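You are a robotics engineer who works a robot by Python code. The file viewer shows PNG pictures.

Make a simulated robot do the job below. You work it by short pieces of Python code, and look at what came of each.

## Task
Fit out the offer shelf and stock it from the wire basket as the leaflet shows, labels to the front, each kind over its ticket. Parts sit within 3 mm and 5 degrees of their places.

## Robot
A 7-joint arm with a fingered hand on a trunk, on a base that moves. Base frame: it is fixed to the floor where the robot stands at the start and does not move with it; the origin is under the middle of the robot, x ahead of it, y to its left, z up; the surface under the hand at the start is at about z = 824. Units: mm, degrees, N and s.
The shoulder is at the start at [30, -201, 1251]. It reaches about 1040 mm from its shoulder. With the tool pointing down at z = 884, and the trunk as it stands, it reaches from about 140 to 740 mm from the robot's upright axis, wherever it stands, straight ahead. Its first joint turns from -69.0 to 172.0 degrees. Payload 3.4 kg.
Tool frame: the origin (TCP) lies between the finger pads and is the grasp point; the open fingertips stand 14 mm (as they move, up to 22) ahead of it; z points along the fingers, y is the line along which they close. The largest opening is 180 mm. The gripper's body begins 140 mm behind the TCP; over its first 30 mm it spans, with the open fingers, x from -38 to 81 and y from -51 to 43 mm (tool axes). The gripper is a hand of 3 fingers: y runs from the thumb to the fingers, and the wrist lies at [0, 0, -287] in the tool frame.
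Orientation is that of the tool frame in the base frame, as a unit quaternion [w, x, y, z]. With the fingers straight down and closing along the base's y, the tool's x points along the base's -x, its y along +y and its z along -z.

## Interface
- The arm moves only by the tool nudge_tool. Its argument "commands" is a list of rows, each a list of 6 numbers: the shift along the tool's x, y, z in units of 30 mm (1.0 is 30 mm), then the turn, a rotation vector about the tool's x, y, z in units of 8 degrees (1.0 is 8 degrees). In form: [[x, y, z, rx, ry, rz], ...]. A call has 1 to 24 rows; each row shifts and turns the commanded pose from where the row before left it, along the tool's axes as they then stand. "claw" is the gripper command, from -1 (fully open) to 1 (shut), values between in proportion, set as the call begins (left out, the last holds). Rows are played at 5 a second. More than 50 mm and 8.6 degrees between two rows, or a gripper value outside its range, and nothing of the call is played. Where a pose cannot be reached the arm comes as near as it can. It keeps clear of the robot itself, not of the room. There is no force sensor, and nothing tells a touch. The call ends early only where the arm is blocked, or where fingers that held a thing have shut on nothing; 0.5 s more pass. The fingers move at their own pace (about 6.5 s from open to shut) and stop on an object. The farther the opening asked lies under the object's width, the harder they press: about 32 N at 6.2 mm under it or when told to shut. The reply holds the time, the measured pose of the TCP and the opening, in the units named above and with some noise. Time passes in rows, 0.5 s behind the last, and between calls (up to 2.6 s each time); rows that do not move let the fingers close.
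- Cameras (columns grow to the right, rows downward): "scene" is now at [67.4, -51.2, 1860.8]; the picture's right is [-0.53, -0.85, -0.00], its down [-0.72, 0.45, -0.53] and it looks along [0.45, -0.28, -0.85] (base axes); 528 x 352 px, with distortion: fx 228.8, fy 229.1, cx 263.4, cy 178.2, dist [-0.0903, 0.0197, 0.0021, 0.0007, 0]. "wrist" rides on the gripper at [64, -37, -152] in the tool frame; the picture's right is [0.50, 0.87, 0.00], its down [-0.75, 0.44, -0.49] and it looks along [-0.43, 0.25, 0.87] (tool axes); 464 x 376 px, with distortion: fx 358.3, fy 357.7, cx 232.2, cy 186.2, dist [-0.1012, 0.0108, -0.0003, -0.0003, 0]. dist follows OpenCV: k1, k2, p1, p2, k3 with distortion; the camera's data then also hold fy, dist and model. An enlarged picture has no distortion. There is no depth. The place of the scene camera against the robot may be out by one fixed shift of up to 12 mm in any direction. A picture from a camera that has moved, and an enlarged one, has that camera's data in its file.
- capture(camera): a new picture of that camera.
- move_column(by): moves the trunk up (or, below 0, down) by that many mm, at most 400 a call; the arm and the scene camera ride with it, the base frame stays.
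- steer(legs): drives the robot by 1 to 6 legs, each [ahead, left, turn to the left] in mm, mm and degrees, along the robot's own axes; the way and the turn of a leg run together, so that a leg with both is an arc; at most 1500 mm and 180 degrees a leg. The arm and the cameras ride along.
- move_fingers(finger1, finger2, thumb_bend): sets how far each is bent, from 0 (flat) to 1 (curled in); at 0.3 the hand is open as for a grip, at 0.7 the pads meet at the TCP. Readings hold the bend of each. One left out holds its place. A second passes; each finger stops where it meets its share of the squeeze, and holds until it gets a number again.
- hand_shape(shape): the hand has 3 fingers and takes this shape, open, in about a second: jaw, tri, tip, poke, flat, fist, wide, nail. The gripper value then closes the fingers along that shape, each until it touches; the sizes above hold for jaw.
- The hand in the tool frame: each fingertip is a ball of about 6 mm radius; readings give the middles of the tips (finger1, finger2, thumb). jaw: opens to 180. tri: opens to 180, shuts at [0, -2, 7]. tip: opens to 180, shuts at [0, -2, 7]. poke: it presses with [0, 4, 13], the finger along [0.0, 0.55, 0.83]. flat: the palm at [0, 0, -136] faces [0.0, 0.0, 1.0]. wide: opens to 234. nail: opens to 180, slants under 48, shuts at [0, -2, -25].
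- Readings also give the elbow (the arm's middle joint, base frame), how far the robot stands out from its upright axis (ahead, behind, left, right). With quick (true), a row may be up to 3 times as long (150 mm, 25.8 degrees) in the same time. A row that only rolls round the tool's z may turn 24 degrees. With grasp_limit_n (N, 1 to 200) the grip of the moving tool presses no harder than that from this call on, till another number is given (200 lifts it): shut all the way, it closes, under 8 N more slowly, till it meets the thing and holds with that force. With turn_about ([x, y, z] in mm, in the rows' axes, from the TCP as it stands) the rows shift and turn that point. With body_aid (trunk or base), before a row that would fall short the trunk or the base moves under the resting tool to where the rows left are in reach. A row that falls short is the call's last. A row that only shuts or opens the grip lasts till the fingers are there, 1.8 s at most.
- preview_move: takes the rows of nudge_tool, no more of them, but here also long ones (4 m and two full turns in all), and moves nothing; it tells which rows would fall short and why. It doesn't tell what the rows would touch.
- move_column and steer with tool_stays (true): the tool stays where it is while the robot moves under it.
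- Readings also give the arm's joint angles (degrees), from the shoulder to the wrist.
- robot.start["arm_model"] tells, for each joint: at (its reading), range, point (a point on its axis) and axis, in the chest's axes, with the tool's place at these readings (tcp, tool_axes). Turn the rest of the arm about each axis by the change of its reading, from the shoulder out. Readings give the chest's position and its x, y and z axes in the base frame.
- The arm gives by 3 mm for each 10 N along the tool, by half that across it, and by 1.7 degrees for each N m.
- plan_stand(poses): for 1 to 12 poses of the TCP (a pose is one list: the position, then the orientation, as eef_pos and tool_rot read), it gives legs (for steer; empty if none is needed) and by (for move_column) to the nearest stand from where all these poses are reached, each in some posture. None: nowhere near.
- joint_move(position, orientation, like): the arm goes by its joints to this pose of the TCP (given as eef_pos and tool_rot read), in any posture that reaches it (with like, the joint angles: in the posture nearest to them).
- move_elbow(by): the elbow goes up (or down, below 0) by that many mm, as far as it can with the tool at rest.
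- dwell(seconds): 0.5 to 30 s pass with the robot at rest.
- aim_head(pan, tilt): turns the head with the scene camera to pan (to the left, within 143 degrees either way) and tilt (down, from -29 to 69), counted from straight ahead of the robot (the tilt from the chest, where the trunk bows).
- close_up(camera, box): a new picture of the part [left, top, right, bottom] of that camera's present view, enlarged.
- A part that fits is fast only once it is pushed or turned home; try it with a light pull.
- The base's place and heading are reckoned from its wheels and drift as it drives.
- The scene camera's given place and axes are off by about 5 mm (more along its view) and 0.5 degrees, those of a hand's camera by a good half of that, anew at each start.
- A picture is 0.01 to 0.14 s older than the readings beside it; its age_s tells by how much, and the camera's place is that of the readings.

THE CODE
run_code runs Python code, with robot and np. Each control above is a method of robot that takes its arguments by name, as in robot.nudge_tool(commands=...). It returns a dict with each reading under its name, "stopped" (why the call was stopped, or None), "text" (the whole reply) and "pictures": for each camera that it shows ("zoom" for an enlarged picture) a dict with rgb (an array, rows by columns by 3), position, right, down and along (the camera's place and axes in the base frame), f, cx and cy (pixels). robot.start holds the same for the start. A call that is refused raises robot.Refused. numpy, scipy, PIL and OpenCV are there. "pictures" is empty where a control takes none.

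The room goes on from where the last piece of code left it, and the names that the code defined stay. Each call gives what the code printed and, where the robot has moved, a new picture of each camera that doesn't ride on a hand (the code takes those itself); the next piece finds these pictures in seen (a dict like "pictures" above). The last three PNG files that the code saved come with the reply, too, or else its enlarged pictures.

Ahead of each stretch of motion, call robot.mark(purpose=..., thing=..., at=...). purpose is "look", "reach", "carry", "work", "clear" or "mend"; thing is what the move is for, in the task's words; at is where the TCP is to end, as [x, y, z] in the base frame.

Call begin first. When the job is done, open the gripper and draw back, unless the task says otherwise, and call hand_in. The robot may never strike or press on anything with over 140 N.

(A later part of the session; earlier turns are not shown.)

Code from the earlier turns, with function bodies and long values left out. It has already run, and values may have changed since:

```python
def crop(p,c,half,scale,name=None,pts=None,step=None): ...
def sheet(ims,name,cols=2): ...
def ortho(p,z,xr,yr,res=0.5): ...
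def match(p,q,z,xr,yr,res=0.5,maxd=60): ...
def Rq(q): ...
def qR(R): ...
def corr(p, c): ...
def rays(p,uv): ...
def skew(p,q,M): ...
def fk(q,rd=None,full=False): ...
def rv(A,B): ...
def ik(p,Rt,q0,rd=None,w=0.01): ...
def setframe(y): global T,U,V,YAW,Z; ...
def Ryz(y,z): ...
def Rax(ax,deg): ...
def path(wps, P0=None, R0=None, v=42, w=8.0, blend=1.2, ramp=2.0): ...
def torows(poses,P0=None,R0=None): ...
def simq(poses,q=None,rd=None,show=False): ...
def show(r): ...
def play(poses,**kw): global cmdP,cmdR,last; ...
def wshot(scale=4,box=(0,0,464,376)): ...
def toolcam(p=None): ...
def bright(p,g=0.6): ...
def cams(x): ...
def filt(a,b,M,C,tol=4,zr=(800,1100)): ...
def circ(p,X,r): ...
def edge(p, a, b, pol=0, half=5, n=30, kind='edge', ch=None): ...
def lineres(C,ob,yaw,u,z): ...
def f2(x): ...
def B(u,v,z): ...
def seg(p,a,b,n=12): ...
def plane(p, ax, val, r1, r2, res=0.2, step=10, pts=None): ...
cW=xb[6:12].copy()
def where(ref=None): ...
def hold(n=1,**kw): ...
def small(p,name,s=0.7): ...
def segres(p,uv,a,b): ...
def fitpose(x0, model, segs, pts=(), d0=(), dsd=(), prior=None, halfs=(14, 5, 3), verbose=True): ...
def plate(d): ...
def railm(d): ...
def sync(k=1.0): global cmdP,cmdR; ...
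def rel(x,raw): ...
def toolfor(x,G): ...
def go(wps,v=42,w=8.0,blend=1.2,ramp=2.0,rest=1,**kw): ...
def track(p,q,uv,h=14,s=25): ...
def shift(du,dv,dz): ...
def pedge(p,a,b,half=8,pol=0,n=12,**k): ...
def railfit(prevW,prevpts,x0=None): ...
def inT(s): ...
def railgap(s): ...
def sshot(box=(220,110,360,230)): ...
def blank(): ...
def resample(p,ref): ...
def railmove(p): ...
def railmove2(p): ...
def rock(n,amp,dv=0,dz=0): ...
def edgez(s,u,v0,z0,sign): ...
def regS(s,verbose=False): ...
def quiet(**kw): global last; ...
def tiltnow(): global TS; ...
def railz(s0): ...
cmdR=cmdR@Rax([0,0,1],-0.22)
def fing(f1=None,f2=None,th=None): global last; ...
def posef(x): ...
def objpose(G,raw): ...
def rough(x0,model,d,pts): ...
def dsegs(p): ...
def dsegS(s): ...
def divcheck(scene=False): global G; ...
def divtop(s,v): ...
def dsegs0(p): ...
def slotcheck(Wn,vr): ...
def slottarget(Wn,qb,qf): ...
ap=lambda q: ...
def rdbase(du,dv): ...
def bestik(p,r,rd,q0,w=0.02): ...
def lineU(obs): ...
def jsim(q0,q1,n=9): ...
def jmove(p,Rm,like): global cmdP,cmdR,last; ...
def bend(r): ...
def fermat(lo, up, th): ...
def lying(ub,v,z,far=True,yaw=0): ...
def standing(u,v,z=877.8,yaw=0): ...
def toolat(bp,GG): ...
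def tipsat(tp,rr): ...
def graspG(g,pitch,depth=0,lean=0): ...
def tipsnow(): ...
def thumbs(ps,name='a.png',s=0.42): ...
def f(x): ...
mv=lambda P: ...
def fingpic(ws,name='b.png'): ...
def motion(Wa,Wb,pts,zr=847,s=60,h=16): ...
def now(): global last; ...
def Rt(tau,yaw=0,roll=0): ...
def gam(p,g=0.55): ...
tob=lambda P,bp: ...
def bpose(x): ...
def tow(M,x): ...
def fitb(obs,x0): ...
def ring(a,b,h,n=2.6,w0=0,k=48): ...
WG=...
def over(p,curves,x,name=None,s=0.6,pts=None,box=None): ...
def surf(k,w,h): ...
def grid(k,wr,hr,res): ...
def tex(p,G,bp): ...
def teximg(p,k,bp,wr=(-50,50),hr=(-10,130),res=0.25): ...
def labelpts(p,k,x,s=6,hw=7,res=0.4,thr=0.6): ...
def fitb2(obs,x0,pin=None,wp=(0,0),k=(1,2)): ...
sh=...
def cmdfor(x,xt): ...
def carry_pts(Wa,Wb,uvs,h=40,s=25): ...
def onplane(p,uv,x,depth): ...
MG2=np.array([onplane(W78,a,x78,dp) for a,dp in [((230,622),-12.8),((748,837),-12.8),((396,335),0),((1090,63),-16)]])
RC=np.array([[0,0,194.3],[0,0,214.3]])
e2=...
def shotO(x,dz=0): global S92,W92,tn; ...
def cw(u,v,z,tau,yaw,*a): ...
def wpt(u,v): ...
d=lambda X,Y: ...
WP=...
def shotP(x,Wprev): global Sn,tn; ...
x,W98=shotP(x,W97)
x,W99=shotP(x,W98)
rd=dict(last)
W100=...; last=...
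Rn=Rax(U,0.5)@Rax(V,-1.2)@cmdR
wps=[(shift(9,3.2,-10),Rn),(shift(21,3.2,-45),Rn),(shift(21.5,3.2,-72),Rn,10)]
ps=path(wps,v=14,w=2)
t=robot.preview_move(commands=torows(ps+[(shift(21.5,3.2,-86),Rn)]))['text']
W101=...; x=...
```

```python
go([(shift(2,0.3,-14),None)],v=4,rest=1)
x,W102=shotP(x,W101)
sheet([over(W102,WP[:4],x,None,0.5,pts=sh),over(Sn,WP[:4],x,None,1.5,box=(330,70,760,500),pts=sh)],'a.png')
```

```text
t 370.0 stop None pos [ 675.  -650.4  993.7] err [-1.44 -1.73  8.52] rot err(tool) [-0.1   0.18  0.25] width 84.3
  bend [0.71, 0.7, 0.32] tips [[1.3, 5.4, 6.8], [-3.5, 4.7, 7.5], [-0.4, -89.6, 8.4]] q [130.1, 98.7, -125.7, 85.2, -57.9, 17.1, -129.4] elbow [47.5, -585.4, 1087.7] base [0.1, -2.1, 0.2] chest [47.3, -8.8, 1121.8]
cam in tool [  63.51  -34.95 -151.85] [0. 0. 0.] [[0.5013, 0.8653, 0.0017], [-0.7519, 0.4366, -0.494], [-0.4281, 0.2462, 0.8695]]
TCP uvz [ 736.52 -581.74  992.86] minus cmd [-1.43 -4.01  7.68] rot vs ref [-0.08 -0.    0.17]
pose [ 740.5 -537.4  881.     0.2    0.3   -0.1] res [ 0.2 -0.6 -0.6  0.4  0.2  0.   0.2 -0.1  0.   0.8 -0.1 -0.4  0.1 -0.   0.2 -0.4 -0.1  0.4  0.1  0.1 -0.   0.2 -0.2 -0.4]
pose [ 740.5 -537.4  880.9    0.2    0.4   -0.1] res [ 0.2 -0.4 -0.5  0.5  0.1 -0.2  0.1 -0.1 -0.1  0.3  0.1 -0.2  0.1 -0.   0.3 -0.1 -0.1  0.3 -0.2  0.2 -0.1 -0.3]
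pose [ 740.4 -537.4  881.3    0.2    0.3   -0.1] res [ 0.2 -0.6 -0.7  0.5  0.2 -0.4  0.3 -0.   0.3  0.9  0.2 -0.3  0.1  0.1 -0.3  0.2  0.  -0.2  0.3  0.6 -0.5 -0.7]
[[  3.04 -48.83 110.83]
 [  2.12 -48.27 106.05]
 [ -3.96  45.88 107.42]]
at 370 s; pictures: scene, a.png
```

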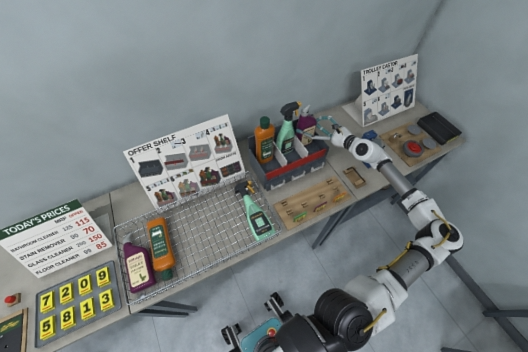

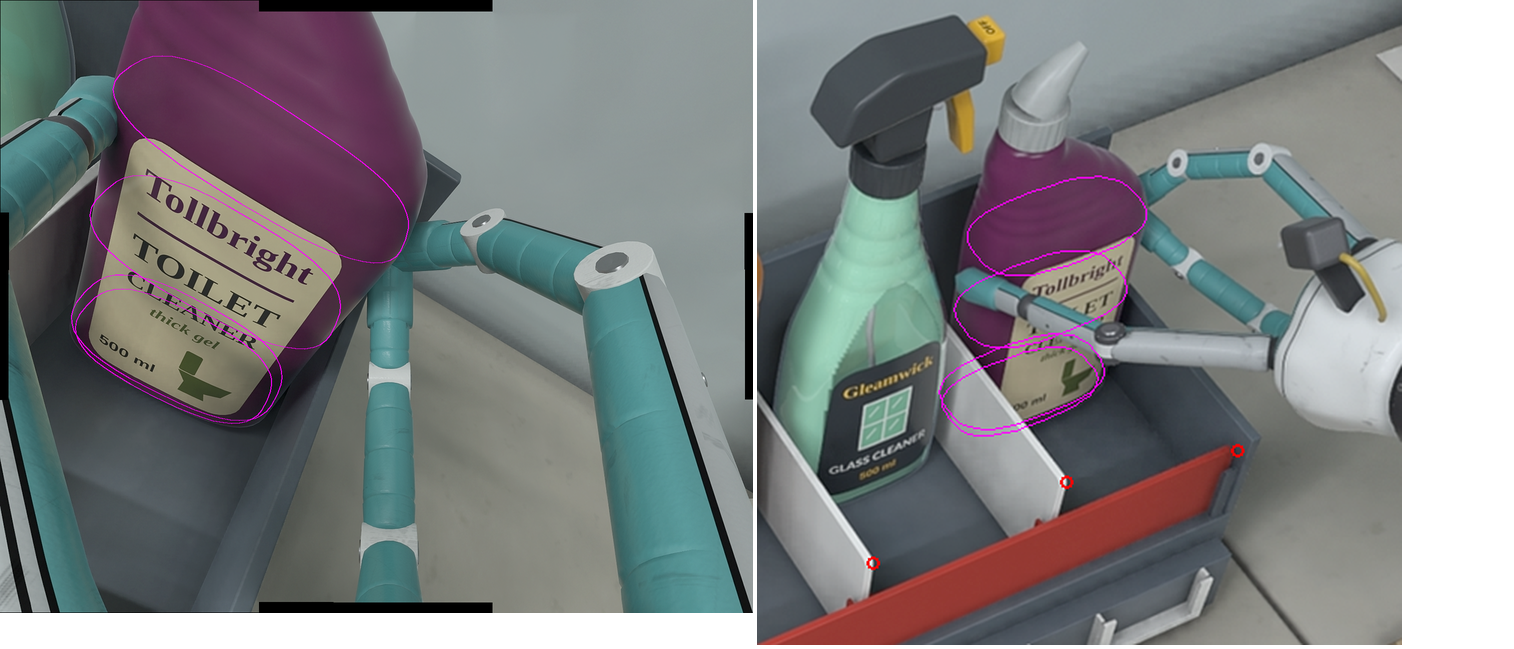

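```python
robot.mark(purpose='clear',thing='toilet cleaner',at=[float(x) for x in shift(-80,2,30)])
fing(bend(32),bend(32),0.27)
x,W103=shotP(x,W102)
sheet([over(W103,WP[:4],x,None,0.5,pts=sh),over(Sn,WP[:1],x,None,1.5,box=(330,70,760,500),pts=sh)],'a.png')
SB=sshot((100,160,300,310))
plane(SB,2,847,(395,725),(-250,380),res=0.5).save('b.png')
```

```text
t 371.9 stop None pos [ 676.7 -650.9  989.4] err [ 0.26 -2.23  4.22] rot err(tool) [-0.08 -0.3  -0.17] width 105.0
  bend [0.58, 0.58, 0.3] tips [[28.8, 16.4, 6.4], [-28.6, 17.0, 6.8], [0.3, -99.9, 6.0]] q [130.1, 98.5, -126.2, 85.1, -57.5, 16.9, -130.1] elbow [47.5, -585.9, 1082.9] base [0.0, -2.1, 0.2] chest [49.6, -6.6, 1121.1]
cam in tool [  62.12  -36.21 -153.54] [0. 0. 0.] [[0.4995, 0.8664, -0.0005], [-0.7552, 0.4351, -0.4902], [-0.4243, 0.2451, 0.8717]]
TCP uvz [ 736.64 -580.77  988.33] minus cmd [-1.31 -3.04  3.15] rot vs ref [-0.05 -0.2  -0.13]
pose [ 739.4 -534.6  880.8    0.3   -0.1   -1.2] res [ 0.1 -0.5 -0.3  0.9 -0.  -0.5  0.3 -0.2 -0.1  0.3  0.2 -0.1 -0.1  0.1 -0.1  0.3 -0.  -0.3]
pose [ 739.5 -534.6  880.7    0.3   -0.    -1.2] res [ 0.2 -0.4 -0.4  0.6  0.  -0.2  0.1 -0.1 -0.2  0.3  0.1 -0.2  0.1 -0.   0.3 -0.1 -0.1  0.3 -0.2  0.2 -0.1 -0.3]
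pose [ 739.4 -534.5  881.     0.4   -0.1   -1.2] res [ 0.2 -0.7 -1.   0.4  0.2 -0.3  0.4 -0.   0.3  1.1  0.1 -0.3  0.1  0.1  0.3 -0.3 -0.6  0.5 -0.  -0.3  0.3  0.6 -0.4 -0.7]
[[ 15.57 -59.73 133.04]
 [ -2.63 -63.41  78.72]
 [ -6.24  54.32 103.78]]
at 372 s; pictures: scene, a.png, b.png
```

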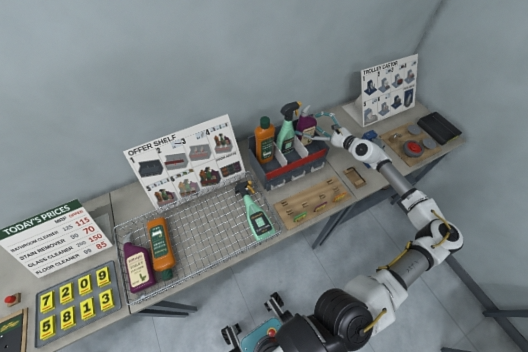

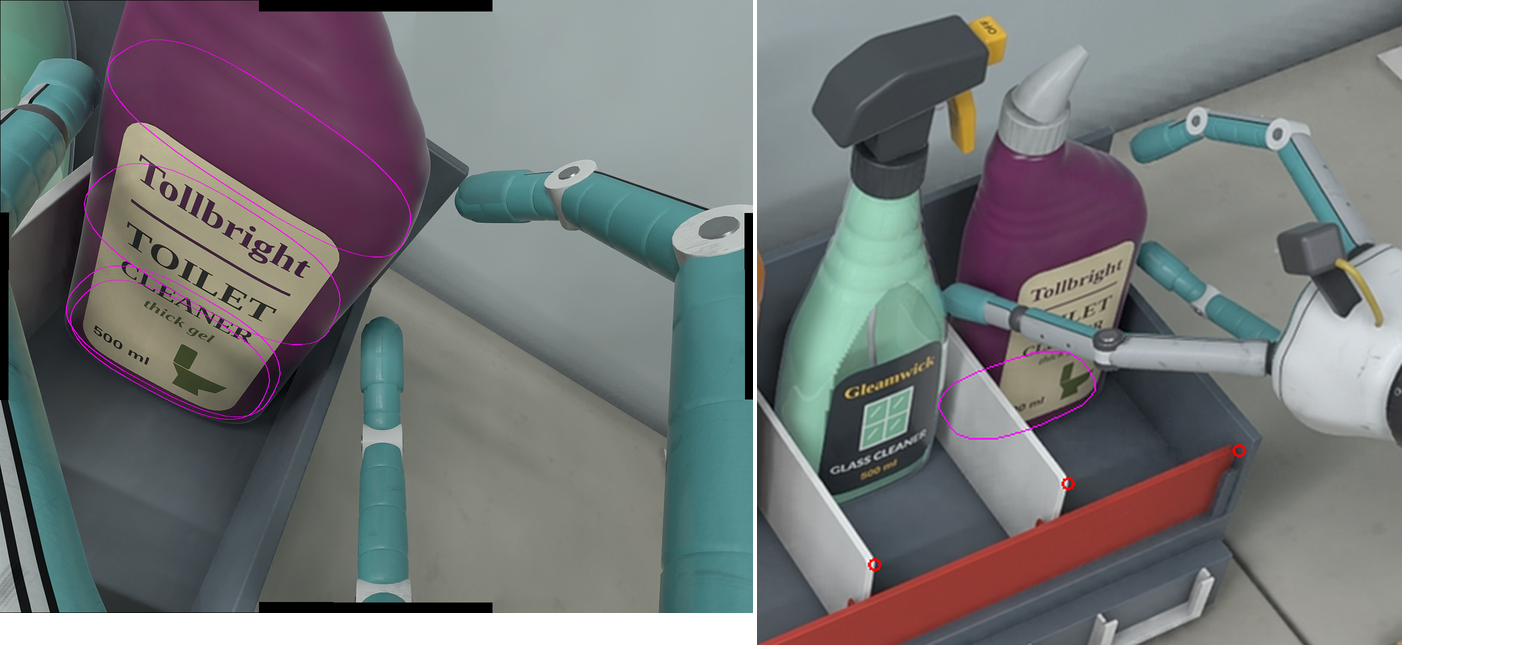

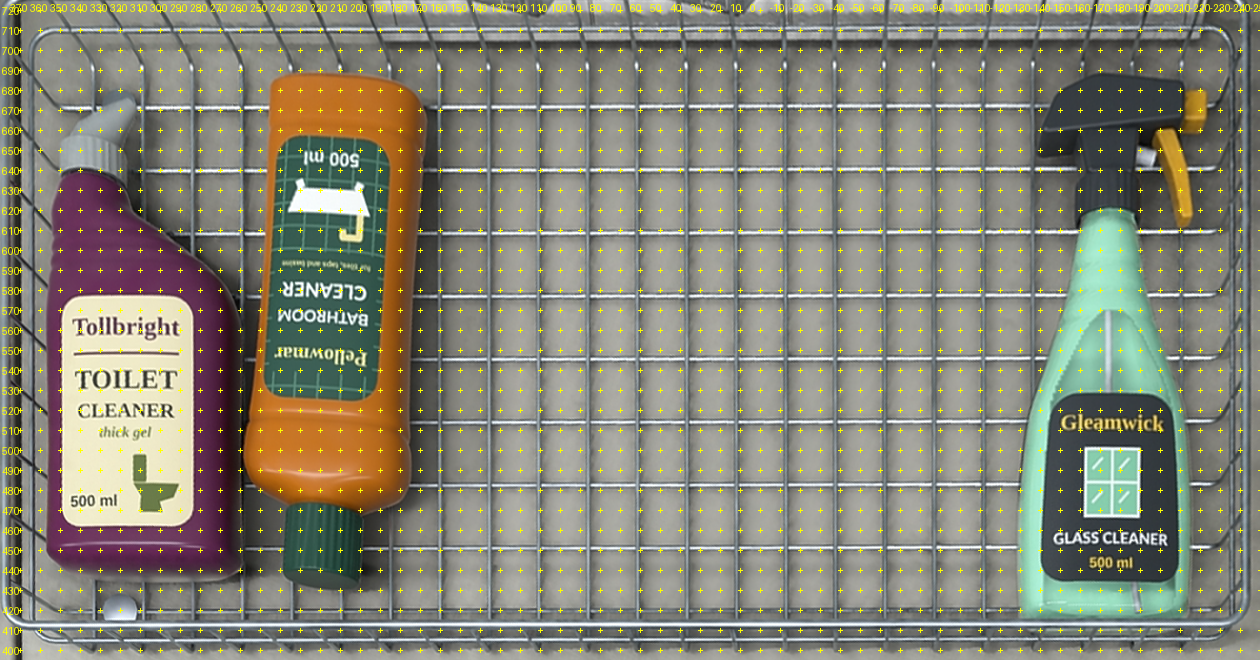

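```python
def trace(ps,q=None,k=3):
    q=np.array(last['joint angles']) if q is None else q
    for i,(p,r) in enumerate(ps):
        q,e=ik(p,r,q)
        if i%k==0 or i==len(ps)-1: kk=fk(q,None,True)[2];print((p@T).round(),q.round(),round(e,1),(kk[3]@T).round(),(kk[5]@T).round())
    return q
wpsA=[(shift(-35,1.5,13),None,12),(shift(-95,3,45),Rt(-62,182),25),(B(590,-470,1050),Rt(-35,150)),(B(570,-300,1020),Rt(-10,75)),(B(588,-165,950),Rt(0,8)),(B(590,-150,900),Rt(0,0),18)]
ps=path(wpsA,v=40,w=8,blend=1.5);print(len(ps));q=trace(ps)
wpsB=[(B(599,-151,898),Rt(3,0)),(B(589,-151,938),Rt(10,0)),(B(558,-151,985),Rt(22,0)),(B(540,-151,1004),Rt(35,2),14),(B(540,-155,1025),Rt(42,4),14),(B(548,-190,1095),Rt(46,5)),(B(570,-330,1140),Rt(48,3)),(B(610,-412,1140),Rt(48,0)),(B(666,-412,1135),Rt(48,0)),(B(666,-412,1062),Rt(48,0))]
trace(path(wpsB,P0=B(590,-150,854),R0=Rt(0),v=24,w=5),q)
t=robot.preview_move(commands=torows(ps[1::2]))['text'];print(t);blank()
```

```text
35
[ 735. -578.  986.] [ 132.   99. -130.   85.  -53.   16. -135.] 0.0 [ 107. -577. 1081.] [ 464. -599. 1079.]
[ 701. -576. 1000.] [ 127.  104. -118.   89.  -66.   22. -123.] 0.0 [  76. -577. 1075.] [ 432. -596. 1098.]
[ 648. -566. 1027.] [122. 107. -99.  97. -90.  42. -96.] 0.0 [  49. -575. 1081.] [ 396. -567. 1165.]
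[ 613. -515. 1041.] [ 122.   99.  -88.  108. -108.   74.  -60.] 0.0 [  99. -579. 1107.] [ 410. -463. 1238.]
[ 590. -459. 1047.] [ 124.   84.  -86.  107. -109.   99.  -33.] 0.0 [ 187. -565. 1150.] [ 455. -371. 1285.]
[ 583. -408. 1039.] [ 123.   73.  -87.  102. -105.  110.   -4.] 0.0 [ 251. -538. 1177.] [ 500. -311. 1296.]
[ 577. -357. 1030.] [121.  65. -88.  95. -98. 115.  22.] 0.0 [ 299. -507. 1192.] [ 543. -272. 1302.]
[ 572. -306. 1020.] [120.  59. -91.  89. -88. 115.  47.] 0.0 [ 327. -484. 1200.] [ 578. -251. 1301.]
[ 575. -259.  999.] [117.  56. -91.  88. -83. 111.  74.] 0.0 [ 346. -470. 1194.] [ 591. -226. 1284.]
[ 582. -212.  974.] [115.  54. -92.  89. -81. 105. 101.] 0.0 [ 360. -458. 1187.] [ 593. -197. 1261.]
[ 587. -170.  947.] [112.  51. -92.  92. -81.  99. 126.] 0.0 [ 373. -446. 1179.] [ 589. -168. 1234.]
[ 590. -151.  904.] [109.  50. -94.  93. -83.  94. 138.] 0.0 [ 381. -439. 1164.] [ 590. -151. 1191.]
[ 590. -150.  900.] [109.  50. -94.  93. -84.  93. 139.] 0.0 [ 382. -439. 1162.] [ 590. -150. 1187.]
[ 591. -150.  860.] [105.  50. -95.  94. -86.  89. 139.] 0.0 [ 382. -441. 1147.] [ 589. -150. 1147.]
[ 592. -151.  923.] [111.  53. -93. 100. -87.  91. 142.] 0.0 [ 367. -453. 1173.] [ 554. -151. 1208.]
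[ 560. -151.  980.] [118.  59. -89. 116. -93.  91. 152.] 0.0 [ 332. -482. 1192.] [ 453. -152. 1247.]
[ 541. -152. 1010.] [ 121.   64.  -86.  130. -101.   89.  159.] 0.0 [ 300. -507. 1194.] [ 371. -160. 1241.]
[ 544. -174. 1063.] [ 125.   70.  -83.  132. -101.   88.  153.] 0.0 [ 263. -529. 1192.] [ 345. -190. 1269.]
[ 553. -223. 1106.] [128.  77. -80. 128. -98.  87. 142.] 0.0 [ 222. -550. 1178.] [ 346. -240. 1303.]
[ 564. -291. 1127.] [128.  85. -79. 123. -96.  86. 129.] 0.0 [ 178. -567. 1155.] [ 353. -304. 1322.]
[ 583. -357. 1140.] [128.  90. -79. 116. -96.  84. 119.] 0.0 [ 153. -573. 1140.] [ 370. -364. 1332.]
[ 622. -409. 1139.] [127.  89. -81. 107. -98.  81. 112.] 0.0 [ 156. -572. 1140.] [ 409. -409. 1331.]
[ 666. -412. 1109.] [ 123.   87.  -84.  102. -100.   74.  111.] 0.0 [ 173. -569. 1143.] [ 452. -412. 1301.]
[ 666. -412. 1062.] [ 120.   90.  -87.  106. -102.   68.  113.] 0.0 [ 158. -572. 1132.] [ 453. -412. 1254.]
every row is in reach
fingertips at the last pose, as now bent (base frame): [[545.0, -193.0, 899.0], [602.0, -198.0, 899.0], [563.0, -312.0, 901.0]]
at 372 s; pictures: scene, n.png
```

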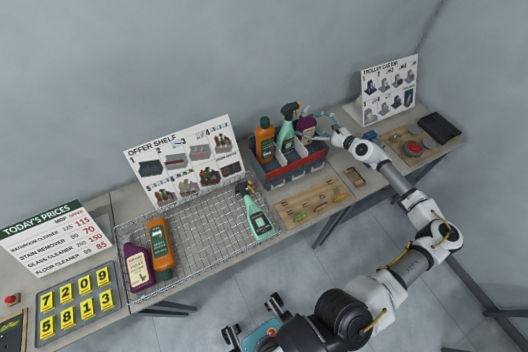

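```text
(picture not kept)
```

```python
go([(shift(-35,1.5,13),None,12),(shift(-105,6,50),Rt(-52,176),25)],v=30,w=8,rest=0)
robot.mark(purpose='reach',thing='glass cleaner',at=[float(x) for x in B(590,-151,854)])
ps=path([(B(590,-470,1035),Rt(-28,135)),(B(572,-300,1005),Rt(-6,70)),(B(588,-165,945),Rt(0,8)),(B(590,-150,900),Rt(0,0),22)],v=45,w=8.3,blend=1.5,ramp=1.0)
print(len(ps),simq(ps));play(ps,claw=0.1)
fing(0.69,0.69,bend(50))
W104=corr(wshot(3),cW);tn=tipsnow();print(tn);where()
sheet([plane(W104,2,847,(520,700),(-250,-100),res=0.25,pts=[(a,b,6) for a,b,c in tn])],'a.png',1)
```

```text
t 374.3 stop None pos [ 570.8 -632.1 1039.9] err [-1.77  0.09  4.72] rot err(tool) [-0.33 -0.06 -0.33] width 105.0
  bend [0.58, 0.58, 0.3] tips [[28.8, 16.4, 6.4], [-28.6, 17.0, 6.8], [0.3, -99.9, 6.0]] q [118.4, 103.3, -88.6, 97.7, -96.0, 59.0, -86.1] elbow [9.5, -584.5, 1099.3] base [0.0, -2.1, 0.2] chest [49.1, -6.3, 1121.1]
25 (array([103.53,  49.93, -86.69,  92.72, -86.63,  96.86, 138.86]), np.float64(0.0), 0)
t 381.2 stop None pos [ 572.8 -210.5  901.4] err [ 0.77 -2.22  1.4 ] rot err(tool) [ 0.25  0.33 -0.24] width 80.7
  bend [0.52, 0.52, 0.52] tips [[40.0, 23.3, 7.2], [-40.2, 23.6, 7.1], [0.7, -47.0, 6.7]] q [116.3, 48.9, -104.0, 92.9, -78.9, 89.3, 138.1] elbow [330.5, -472.4, 1195.0] base [0.0, -2.1, 0.2] chest [49.0, -5.0, 1120.8]
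t 382.1 stop None pos [ 572.9 -210.4  901.4] err [ 0.87 -2.12  1.4 ] rot err(tool) [ 0.13  0.34 -0.13] width 41.5
  bend [0.69, 0.69, 0.5] tips [[8.0, 4.7, 7.4], [-8.3, 3.8, 7.8], [0.3, -50.9, 7.1]] q [116.3, 48.9, -104.0, 92.9, -78.9, 89.3, 138.1] elbow [329.8, -473.3, 1194.8] base [0.0, -2.1, 0.2] chest [49.2, -5.0, 1120.8]
cam in tool [  64.49  -37.25 -151.44] [0. 0. 0.] [[0.5006, 0.8657, 0.0022], [-0.753, 0.4367, -0.4923], [-0.4271, 0.2449, 0.8704]]
[[ 582.78 -147.8   893.51]
 [ 599.08 -148.66  893.05]
 [ 590.64 -203.38  893.99]]
TCP uvz [ 590.82 -152.45  900.9 ] minus cmd [ 0.82 -2.45  0.9 ] rot vs ref [ 0.22  0.24 -0.17]
at 382 s; pictures: scene, a.png
```

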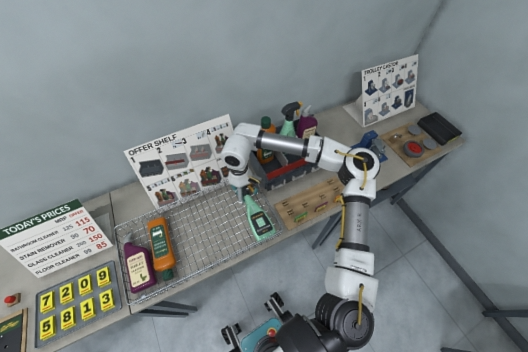

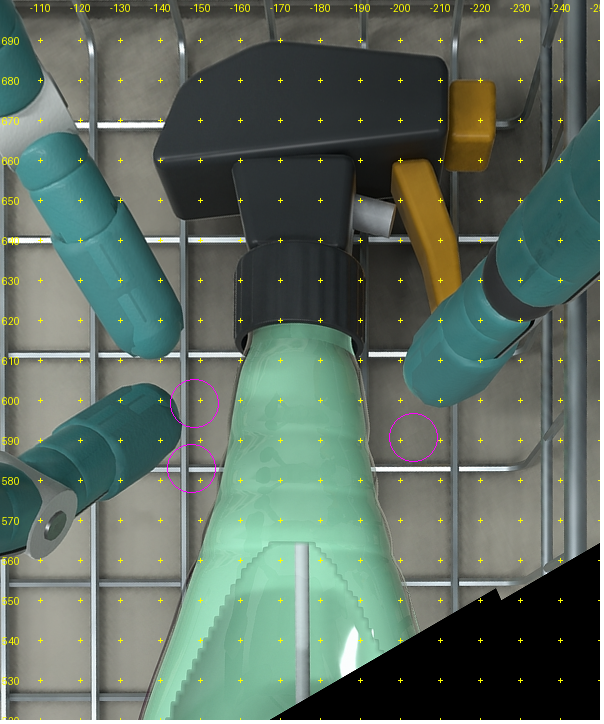

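```python
go([(shift(1.5,0.7,-48),None)],v=11,rest=0)
p,r=where()
hold(1,claw=1)
last=robot.dwell(seconds=0.5);print(last['time_s'],last['width'],last['bend'],last['fingertips'])
W105=corr(wshot(3),cW);tn=tipsnow();print(tn);where()
sheet([plane(W105,2,847,(520,700),(-250,-100),res=0.25,pts=[(a,b,6) for a,b,c in tn])],'a.png',1)
```

```text
t 383.9 stop None pos [ 573.9 -211.3  853.8] err [ 0.31 -3.57  1.8 ] rot err(tool) [ 0.13  0.34 -0.13] width 41.6
  bend [0.69, 0.69, 0.5] tips [[8.2, 3.8, 6.9], [-8.3, 3.5, 7.0], [0.3, -50.9, 7.1]] q [112.0, 49.0, -105.0, 93.5, -81.9, 85.0, 138.6] elbow [335.3, -470.4, 1175.2] base [0.0, -2.1, 0.2] chest [49.3, -5.0, 1120.8]
TCP uvz [ 593.03 -152.14  852.94] minus cmd [ 1.53 -2.84  0.94] rot vs ref [ 0.27  0.35 -0.1 ]
t 385.5 stop None pos [ 573.8 -211.8  852.8] err [ 0.21 -4.07  0.8 ] rot err(tool) [ 0.02  0.34 -0.24] width 30.4
  bend [0.71, 0.71, 0.54] tips [[2.9, 2.4, 6.9], [-3.0, 0.8, 7.1], [0.1, -39.4, 5.9]] q [111.9, 49.2, -105.0, 93.6, -81.9, 84.9, 138.5] elbow [333.8, -473.3, 1175.2] base [0.0, -2.1, 0.2] chest [49.6, -5.2, 1120.8]
386.0 29.9 [0.71, 0.71, 0.54] [[2.9, 2.4, 6.9], [-3.0, 0.8, 7.1], [0.1, -39.4, 5.9]]
cam in tool [  64.67  -37.26 -151.3 ] [0. 0. 0.] [[0.5002, 0.8659, 0.0024], [-0.7536, 0.4368, -0.4911], [-0.4264, 0.2438, 0.8711]]
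[[ 588.59 -151.57  845.17]
 [ 594.5  -153.16  844.95]
 [ 591.5  -193.36  846.27]]
TCP uvz [ 591.53 -153.94  852.06] minus cmd [ 0.03 -4.64  0.06] rot vs ref [ 0.16  0.3  -0.14]
at 386 s; pictures: scene, a.png
```

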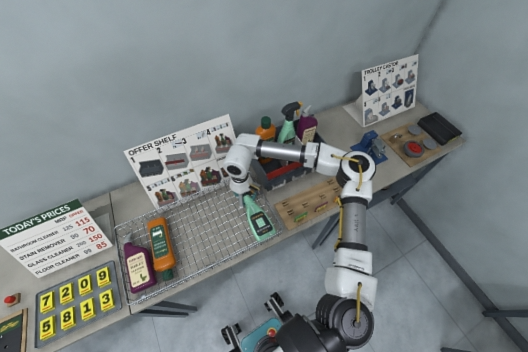

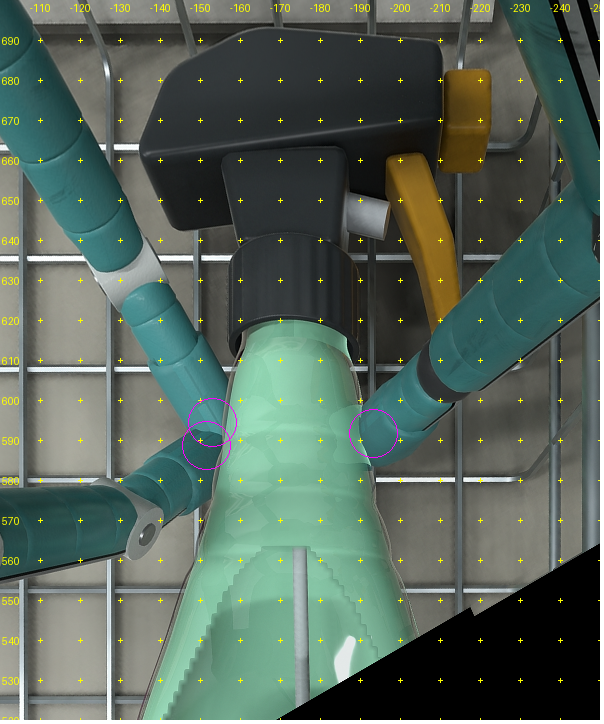

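```python
robot.mark(purpose='carry',thing='glass cleaner',at=[float(x) for x in B(666,-411,1064)])
wpsB=[(B(600,-148,897),Rt(3,0)),(B(590,-147,937),Rt(10,0)),(B(559,-146,984),Rt(22,0)),(B(541,-146,1003),Rt(35,0),14),(B(541,-148,1025),Rt(42,1),14),(B(548,-170,1100),Rt(46,2))]
go(wpsB,v=24,w=5,rest=0)
W106=corr(wshot(2),cW);small(gam(W106,0.8),'b.png',0.7)
if 26<last['width']<36 and not last['stopped']:
    go([(B(570,-300,1135),Rt(48,2)),(B(605,-400,1138),Rt(48,0)),(B(648,-409,1135),Rt(48,0))],v=32,w=5,ramp=3,blend=2,rest=1)
    W107=corr(wshot(3),cW);tn=tipsnow();print(tn);where();S107=sshot((220,90,360,210))
    crop(gam(W107),(640,540),(560,540),1.0,'a.png',step=50);small(S107,'c.png',1.0)
```

```text
t 389.7 stop None pos [ 529.1 -226.2 1101.1] err [ 0.86 -2.22  1.1 ] rot err(tool) [ 0.2   0.41 -0.22] width 29.9
  bend [0.71, 0.72, 0.54] tips [[3.7, 1.1, 7.3], [-1.5, -0.4, 5.6], [0.3, -38.1, 5.1]] q [141.0, 65.3, -94.2, 128.9, -97.3, 88.0, 156.2] elbow [209.0, -537.5, 1243.0] base [0.0, -2.1, 0.2] chest [51.2, -6.3, 1118.8]
cam in tool [  63.24  -36.7  -151.04] [0. 0. 0.] [[0.499, 0.8666, 0.0012], [-0.7547, 0.4353, -0.4907], [-0.4258, 0.244, 0.8713]]
t 393.6 stop None pos [ 603.2 -474.3 1138.5] err [-0.62 -2.52  3.5 ] rot err(tool) [ 0.09  0.26 -0.01] width 30.2
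  bend [0.71, 0.72, 0.54] tips [[3.7, 1.1, 7.3], [-0.7, -2.0, 6.1], [0.3, -38.1, 5.8]] q [136.3, 85.8, -92.2, 103.5, -98.3, 79.6, 112.6] elbow [113.2, -581.2, 1156.0] base [0.0, -2.1, 0.2] chest [49.5, -8.4, 1121.3]
cam in tool [  65.35  -35.69 -151.12] [0. 0. 0.] [[0.4994, 0.8664, 0.0031], [-0.7541, 0.4363, -0.4908], [-0.4265, 0.2428, 0.8713]]
[[ 650.44 -409.71 1129.31]
 [ 652.49 -412.81 1133.38]
 [ 651.46 -448.91 1132.94]]
TCP uvz [ 647.51 -410.78 1136.96] minus cmd [-0.49 -1.78  1.96] rot vs ref [0.27 0.22 0.03]
at 394 s; pictures: scene, b.png, a.png, c.png
```

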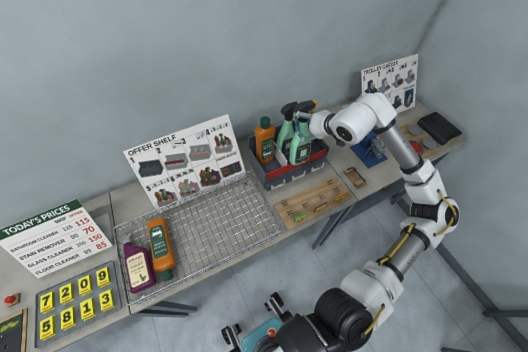

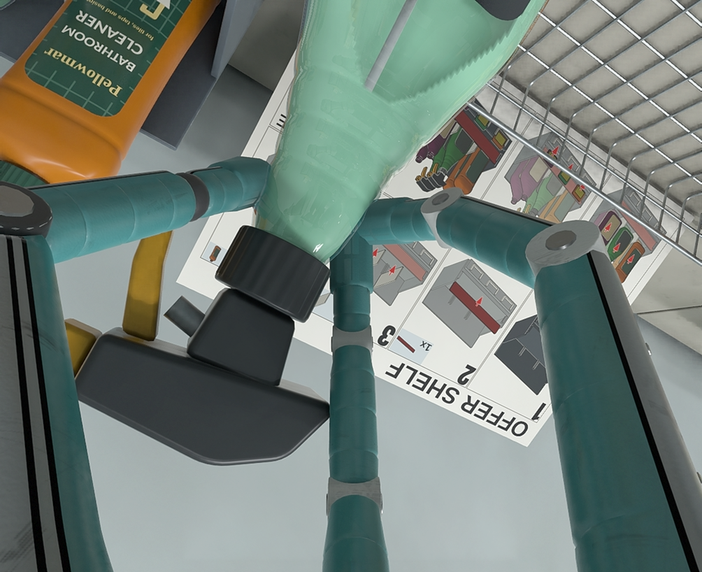

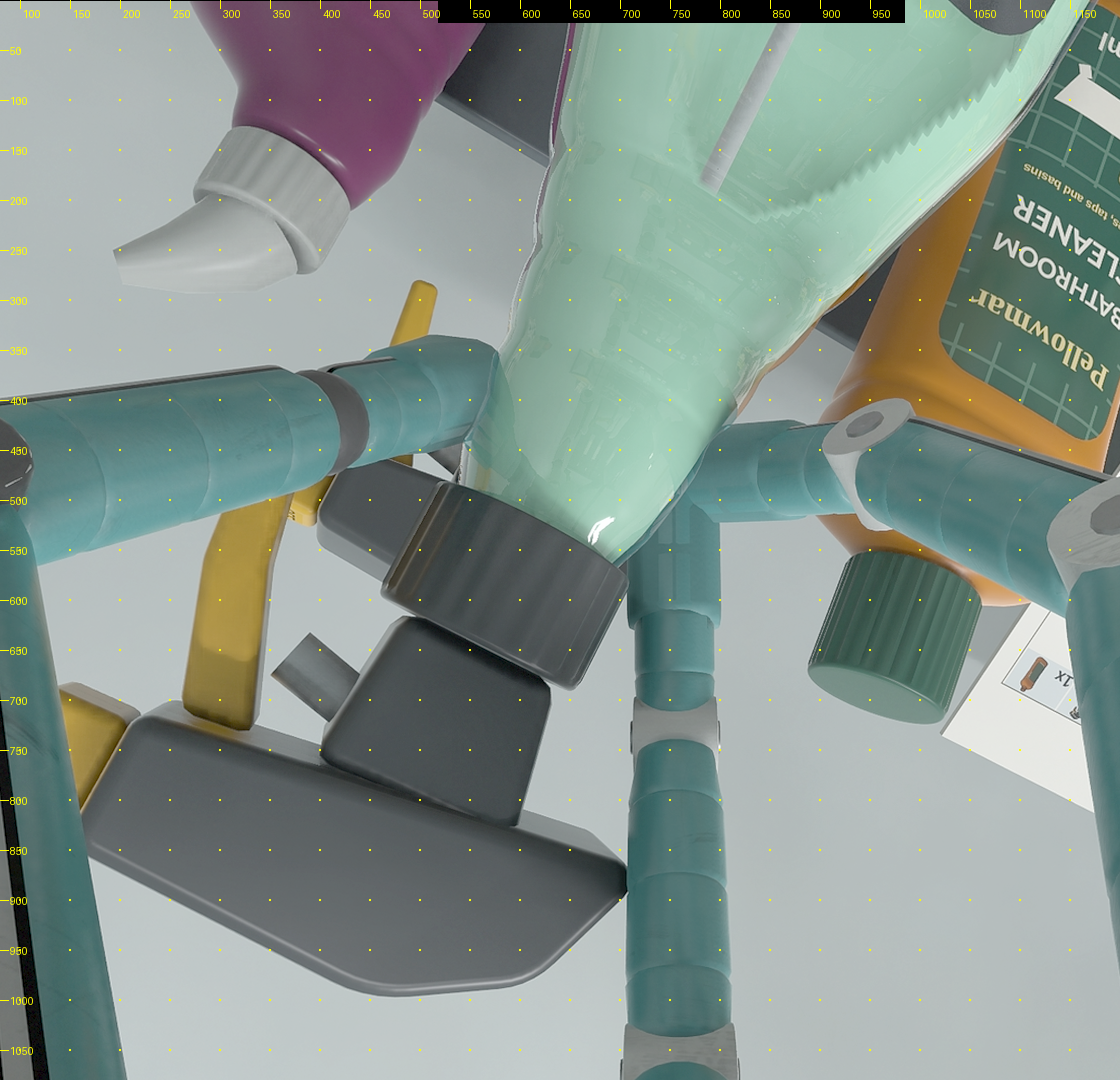

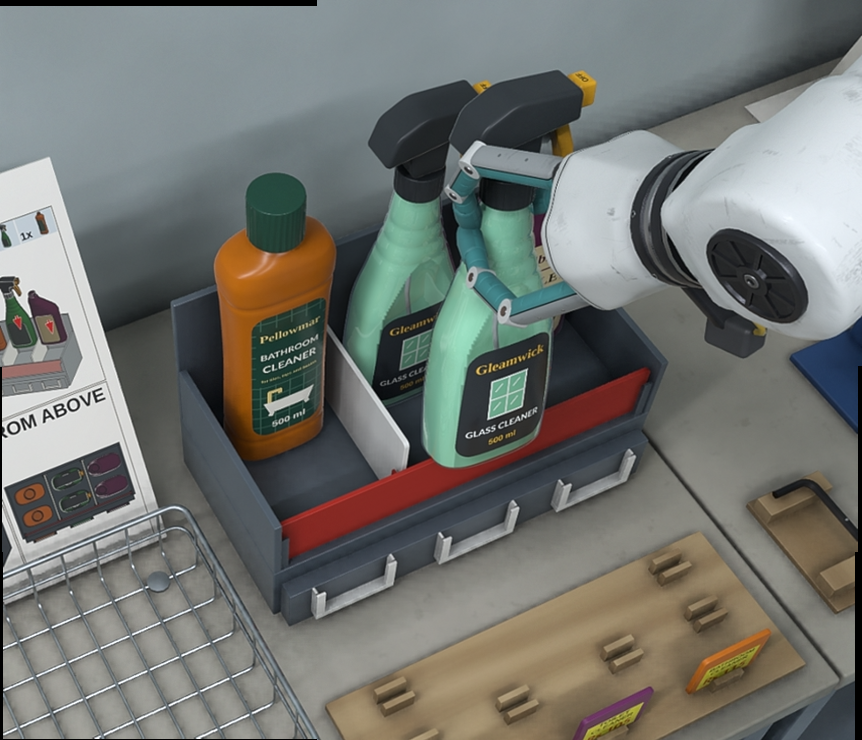

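```python
wob=(W107,RC,[(614.5,528),(560,639.5)]);hob=(W107,MG2[:2],[(228,716),(712,872)])
pin=((tn[0]+tn[1])/2+tn[2])/2
x=fitb2([((S107,surf('G',np.zeros(2),np.array([19,88.])),[(502,437),(511,360)]),1),(wob,0.3),(hob,0.3)],[640,-430,955,0,3,0])
for it in range(2): x=fitb2([(labelpts(S107,'G',x,s=5,thr=0.7),1),(wob,0.3),(hob,0.3)],x)
print(tob(tn@T.T,bpose(x)))
sheet([over(W107,WG,x,None,0.5,pts=tow(MG2,x)),over(S107,WG,x,None,1.5,box=(250,60,680,560),pts=np.r_[tow(MG2,x),sh])],'a.png')
```

```text
pose [ 617.1 -425.9  955.2    1.3   10.7   -1.4] res [ 0.7  0.4 -1.2 -2.8  2.1 -2.5  0.4 -1.7 -0.5  0.9 -0.8  1.3]
pose [ 618.1 -426.3  954.7    1.4    9.5   -1.5] res [-1.6 -1.9 -0.9 -1.  -1.1 -1.7 -0.  -0.4 -0.1 -0.3  0.3  0.4  0.1  0.6  0.  -0.   0.7  0.7  0.2 -0.   1.   0.9  2.3 -3.7  0.4 -2.3 -2.9  0.4  0.5  1.9]
pose [ 618.1 -426.2  954.7    1.4    9.5   -1.5] res [-1.6 -1.9 -0.8 -1.1 -1.2 -1.8 -0.1 -0.3 -0.1 -0.3  0.3  0.5  0.1  0.6 -0.  -0.1  0.7  0.7  0.2 -0.   1.   0.9  2.3 -3.7  0.4 -2.3 -2.9  0.4  0.5  2. ]
[[  2.56  21.59 176.98]
 [  3.98  18.65 181.42]
 [  3.81 -17.46 181.84]]
at 394 s; pictures: a.png
```

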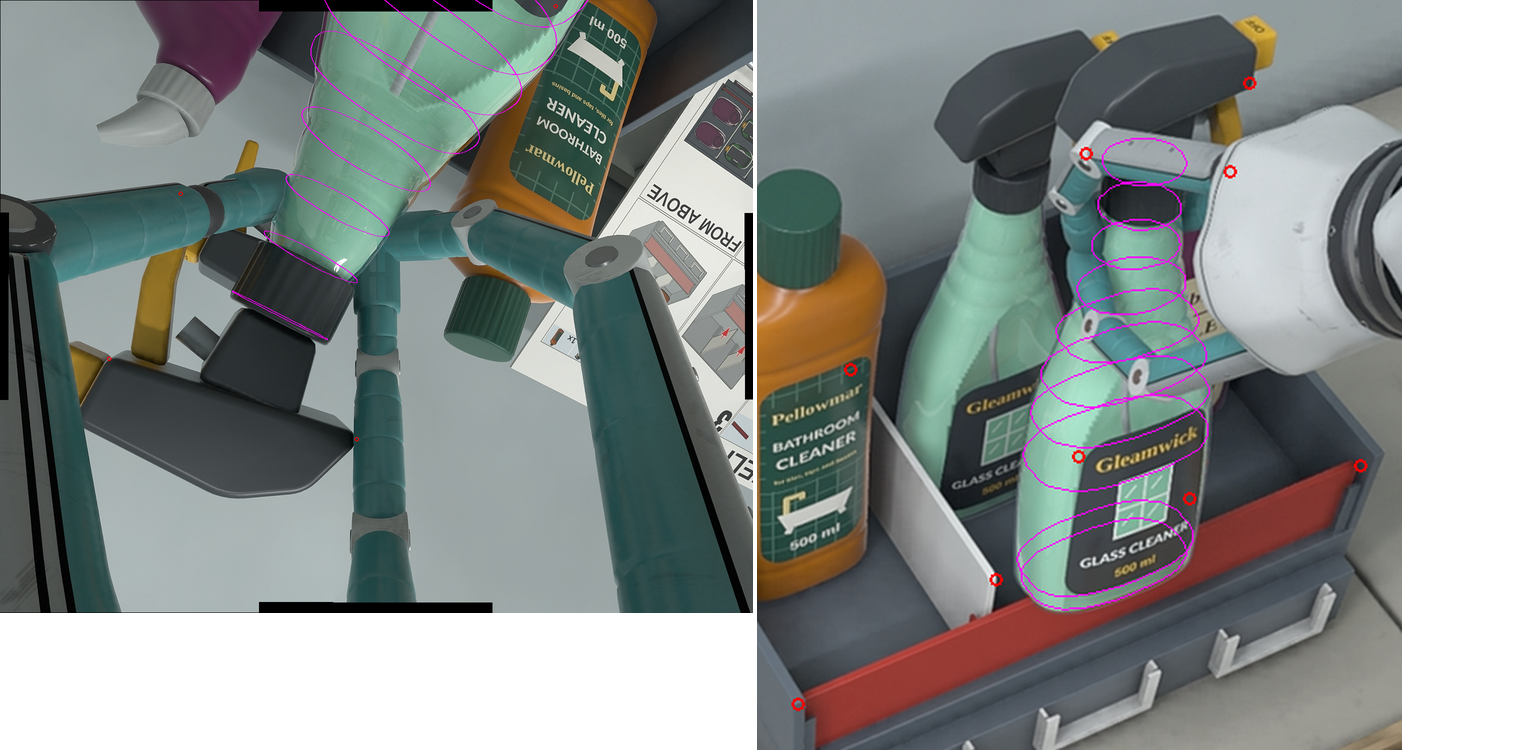

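```python
pa,Ra=cmdfor(x,[676.7,-431,942,-0.3,-1.8,0.5]);print(pa@T)
go([(pa+B(-6,0,10),Rax(V,4)@Ra),(pa,Ra)],v=10,w=2.5,rest=1)
exG=np.array([(521,481),(708,575),(461,591),(659,688),(228,716),(712,872)],float)
def shotG(x,pp=[(560,497),(660,545),(470,597),(650,683),(240,716),(690,868)],s=40):
    global Wn,Sn,tn,e2
    Wn=corr(wshot(3),cW);tn=tipsnow();where();Sn=sshot((220,90,360,210))
    crop(gam(Wn),(640,540),(560,540),1.0,'a.png',step=50)
shotG(x)
```

```text
[ 669.17 -409.47 1125.82]
t 395.4 stop None pos [ 623.8 -477.2 1128.6] err [-1.04 -2.83  2.78] rot err(tool) [0.4  0.04 0.07] width 30.5
  bend [0.71, 0.72, 0.54] tips [[3.7, 1.1, 7.3], [0.0, -2.4, 5.5], [0.3, -38.1, 5.8]] q [132.8, 91.4, -93.5, 110.0, -105.3, 65.2, 113.5] elbow [85.3, -585.7, 1131.2] base [0.0, -2.1, 0.2] chest [49.3, -8.6, 1121.3]
cam in tool [  64.64  -36.48 -150.87] [0. 0. 0.] [[0.501, 0.8654, -0.0019], [-0.7545, 0.4357, -0.4908], [-0.424, 0.2474, 0.8713]]
TCP uvz [ 668.94 -411.66 1127.13] minus cmd [-0.22 -2.19  1.32] rot vs ref [ 0.33  0.14 -0.  ]
at 395 s; pictures: scene, a.png
```

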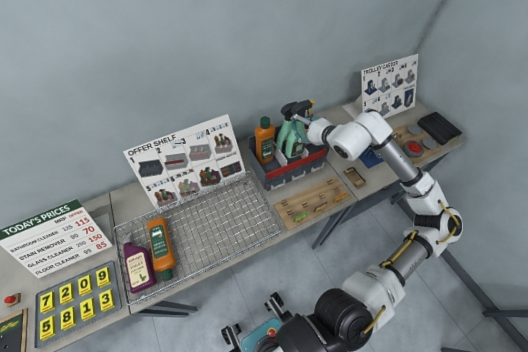

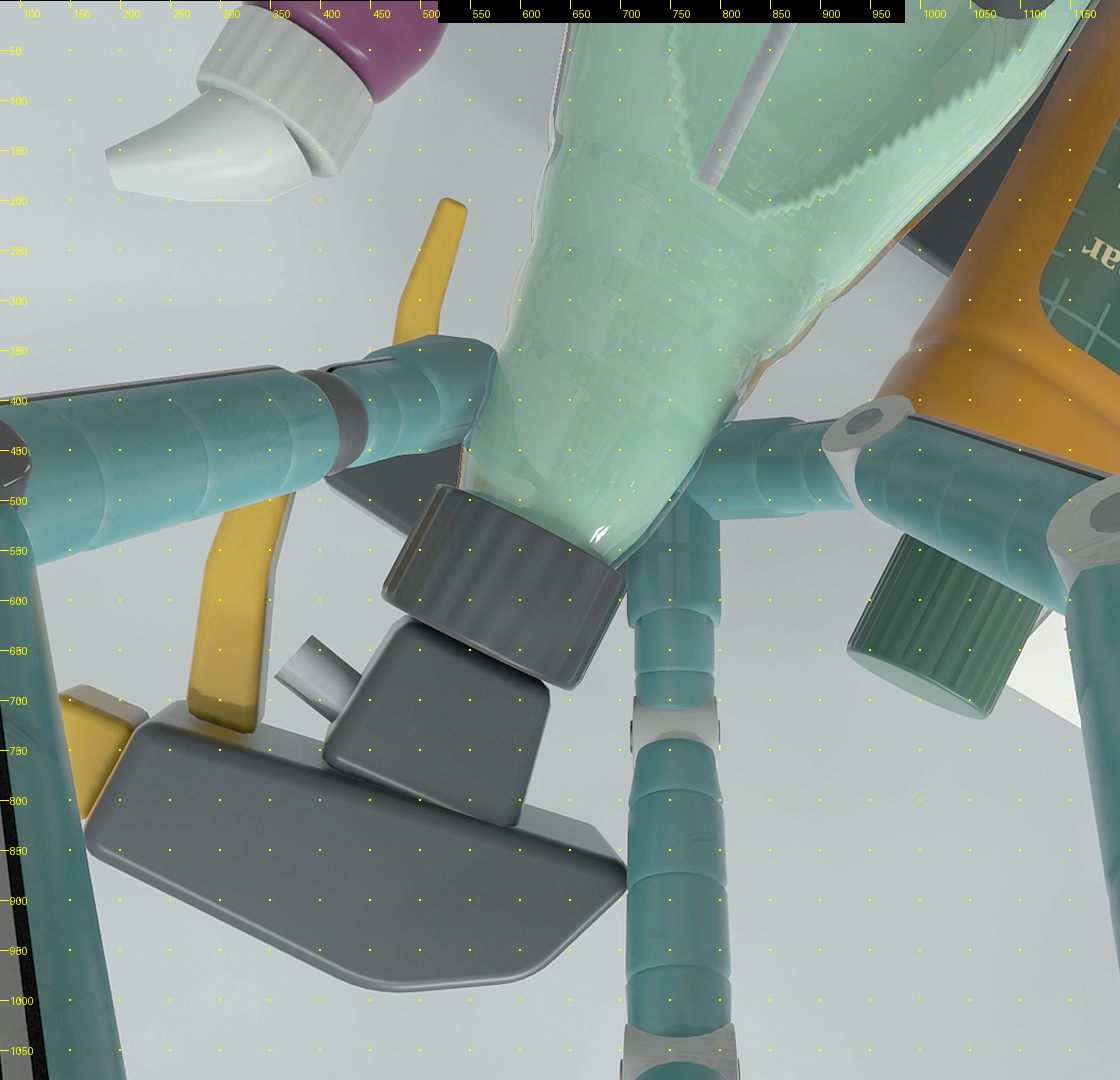

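```python
W108,S108=Wn,Sn
def fitG(Wn,Sn,x,e2):
    e2=np.array(e2,float)
    for s in (8,4): x=fitb2([(labelpts(Sn,'G',x,s=s,thr=0.7),1),((Wn,RC,[e2[:2].mean(0),e2[2:4].mean(0)]),0.3),((Wn,MG2[:2],e2[4:]),0.3)],x)
    print(tob(tn@T.T,bpose(x)))
    sheet([over(Wn,WG,x,None,0.5,pts=tow(MG2,x)),over(Sn,WG,x,None,1.5,box=(250,60,680,560),pts=np.r_[tow(MG2,x),sh])],'a.png');return x
e108=[(520,483),(707,576),(461,592),(659,688),(228,724),(712,873)]
x=fitG(W108,S108,np.array([670,-433,943,0,0.5,0.5]),e108)
```

```text
pose [ 666.  -435.   943.9   -1.     1.5    1.4] res [-1.6 -2.4 -0.2 -0.8 -0.5 -1.2  0.6  0.1 -0.3  0.3  0.1  0.1  0.5  0.5  0.7  0.8  2.9 -2.7  0.8 -1.2 -1.1  0.4 -0.3  2.5]
pose [ 665.9 -435.   943.8   -1.     1.5    1.3] res [-1.7 -2.4 -0.1 -0.8 -0.3 -1.3  0.3  0.2 -0.3  0.3  0.   0.   0.5  0.6  0.1 -0.3  0.7  0.9  2.9 -2.7  0.8 -1.3 -1.   0.4 -0.3  2.4]
[[  3.15  21.17 176.84]
 [  3.4   17.76 181.02]
 [  3.43 -17.94 181.42]]
at 395 s; pictures: a.png
```

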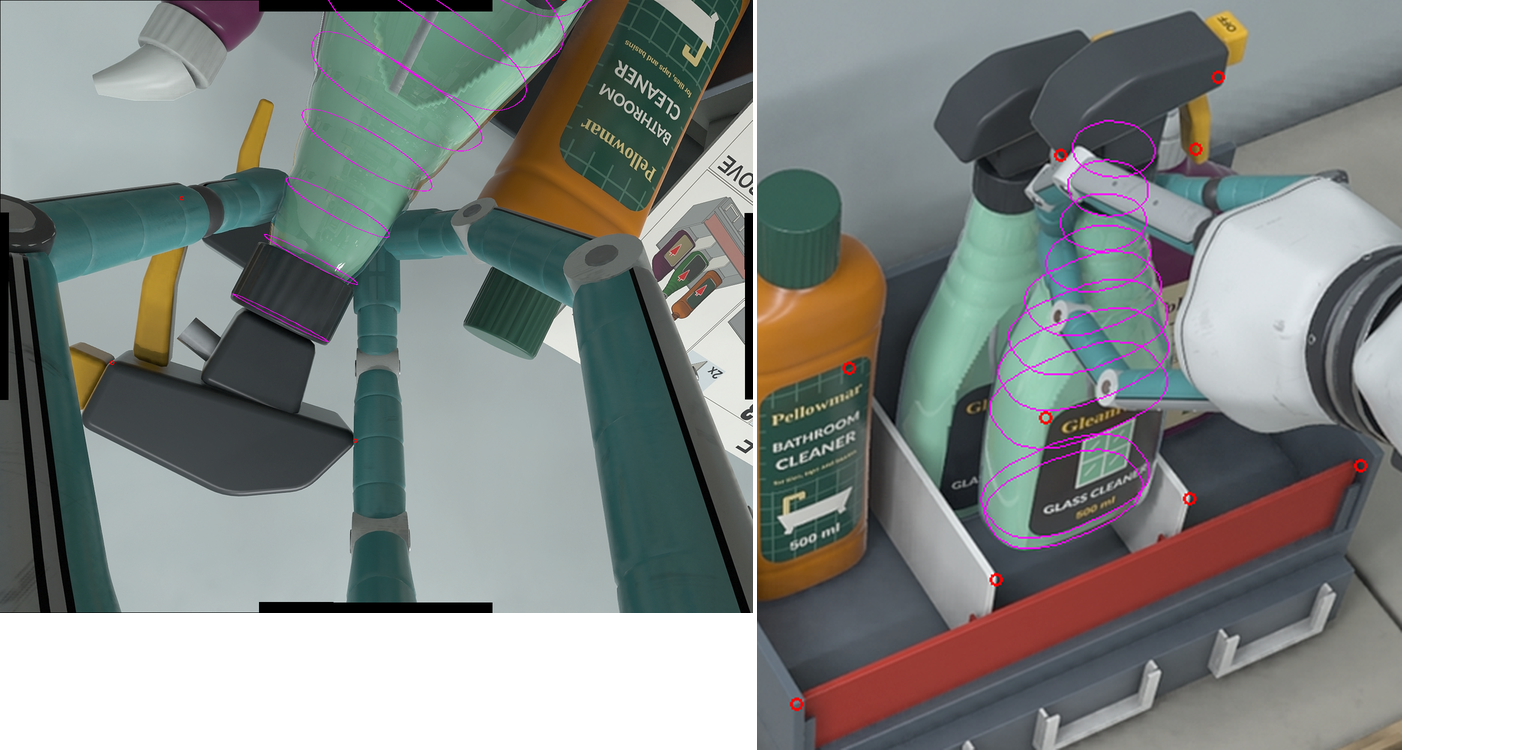

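```python
Rn=Rax(U,0.7)@cmdR
go([(shift(1,1.3,-20),Rn),(shift(1,1.3,-52),Rn),(shift(1,1.3,-61),Rn,3.5)],v=13,w=2,rest=1)
W109=corr(wshot(3),cW);tn=tipsnow();where();S109=sshot((220,90,360,210))
pp=[(520,483),(650,685),(400,760),(600,820),(300,735)];dd=np.array(carry_pts(W108,W109,pp,20,20))-pp;print(dd.round(1).tolist())
x=fitG(W109,S109,np.array([667,-432,883.5,0,1.2,1]),np.array(e108)+np.median(dd,0))
```

```text
t 397.5 stop None pos [ 627.8 -476.5 1068.8] err [ 1.83 -3.33  3.98] rot err(tool) [ 0.42  0.01 -0.21] width 30.4
  bend [0.71, 0.72, 0.54] tips [[3.8, 1.4, 6.5], [-0.5, -2.5, 5.8], [0.3, -38.1, 5.8]] q [127.3, 94.6, -96.1, 113.2, -109.3, 57.8, 116.3] elbow [68.0, -586.5, 1116.2] base [0.0, -2.1, 0.2] chest [49.0, -8.3, 1121.4]
cam in tool [  64.28  -37.01 -154.1 ] [0. 0. 0.] [[0.4998, 0.8662, 0.0008], [-0.7546, 0.4359, -0.4905], [-0.4253, 0.2445, 0.8714]]
TCP uvz [ 670.42 -411.54 1069.51] minus cmd [ 0.25 -3.37  4.7 ] rot vs ref [ 0.49  0.05 -0.19]
[[-1.8, -5.6], [-0.9, 1.4], [-1.1, 1.3], [-0.8, 1.8], [-1.0, 1.0]]
pose [ 667.2 -432.2  886.5   -0.2    1.8    1. ] res [-1.3 -2.8  0.1 -1.   0.4  0.2 -0.1  0.2  0.1  0.   0.6  0.6  0.  -0.2  3.1 -2.2  0.9 -0.9 -0.4  0.3 -1.   2.6]
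pose [ 667.2 -432.2  886.5   -0.2    1.8    1.1] res [-1.2 -2.8  0.2 -1.   0.4  0.2 -0.2  0.3  0.1  0.   0.6  0.7  0.1 -0.2  3.1 -2.2  0.9 -0.9 -0.4  0.3 -1.   2.7]
[[  1.7   21.11 176.62]
 [  3.19  17.32 180.83]
 [  2.79 -18.28 181.11]]
at 398 s; pictures: scene, a.png
```

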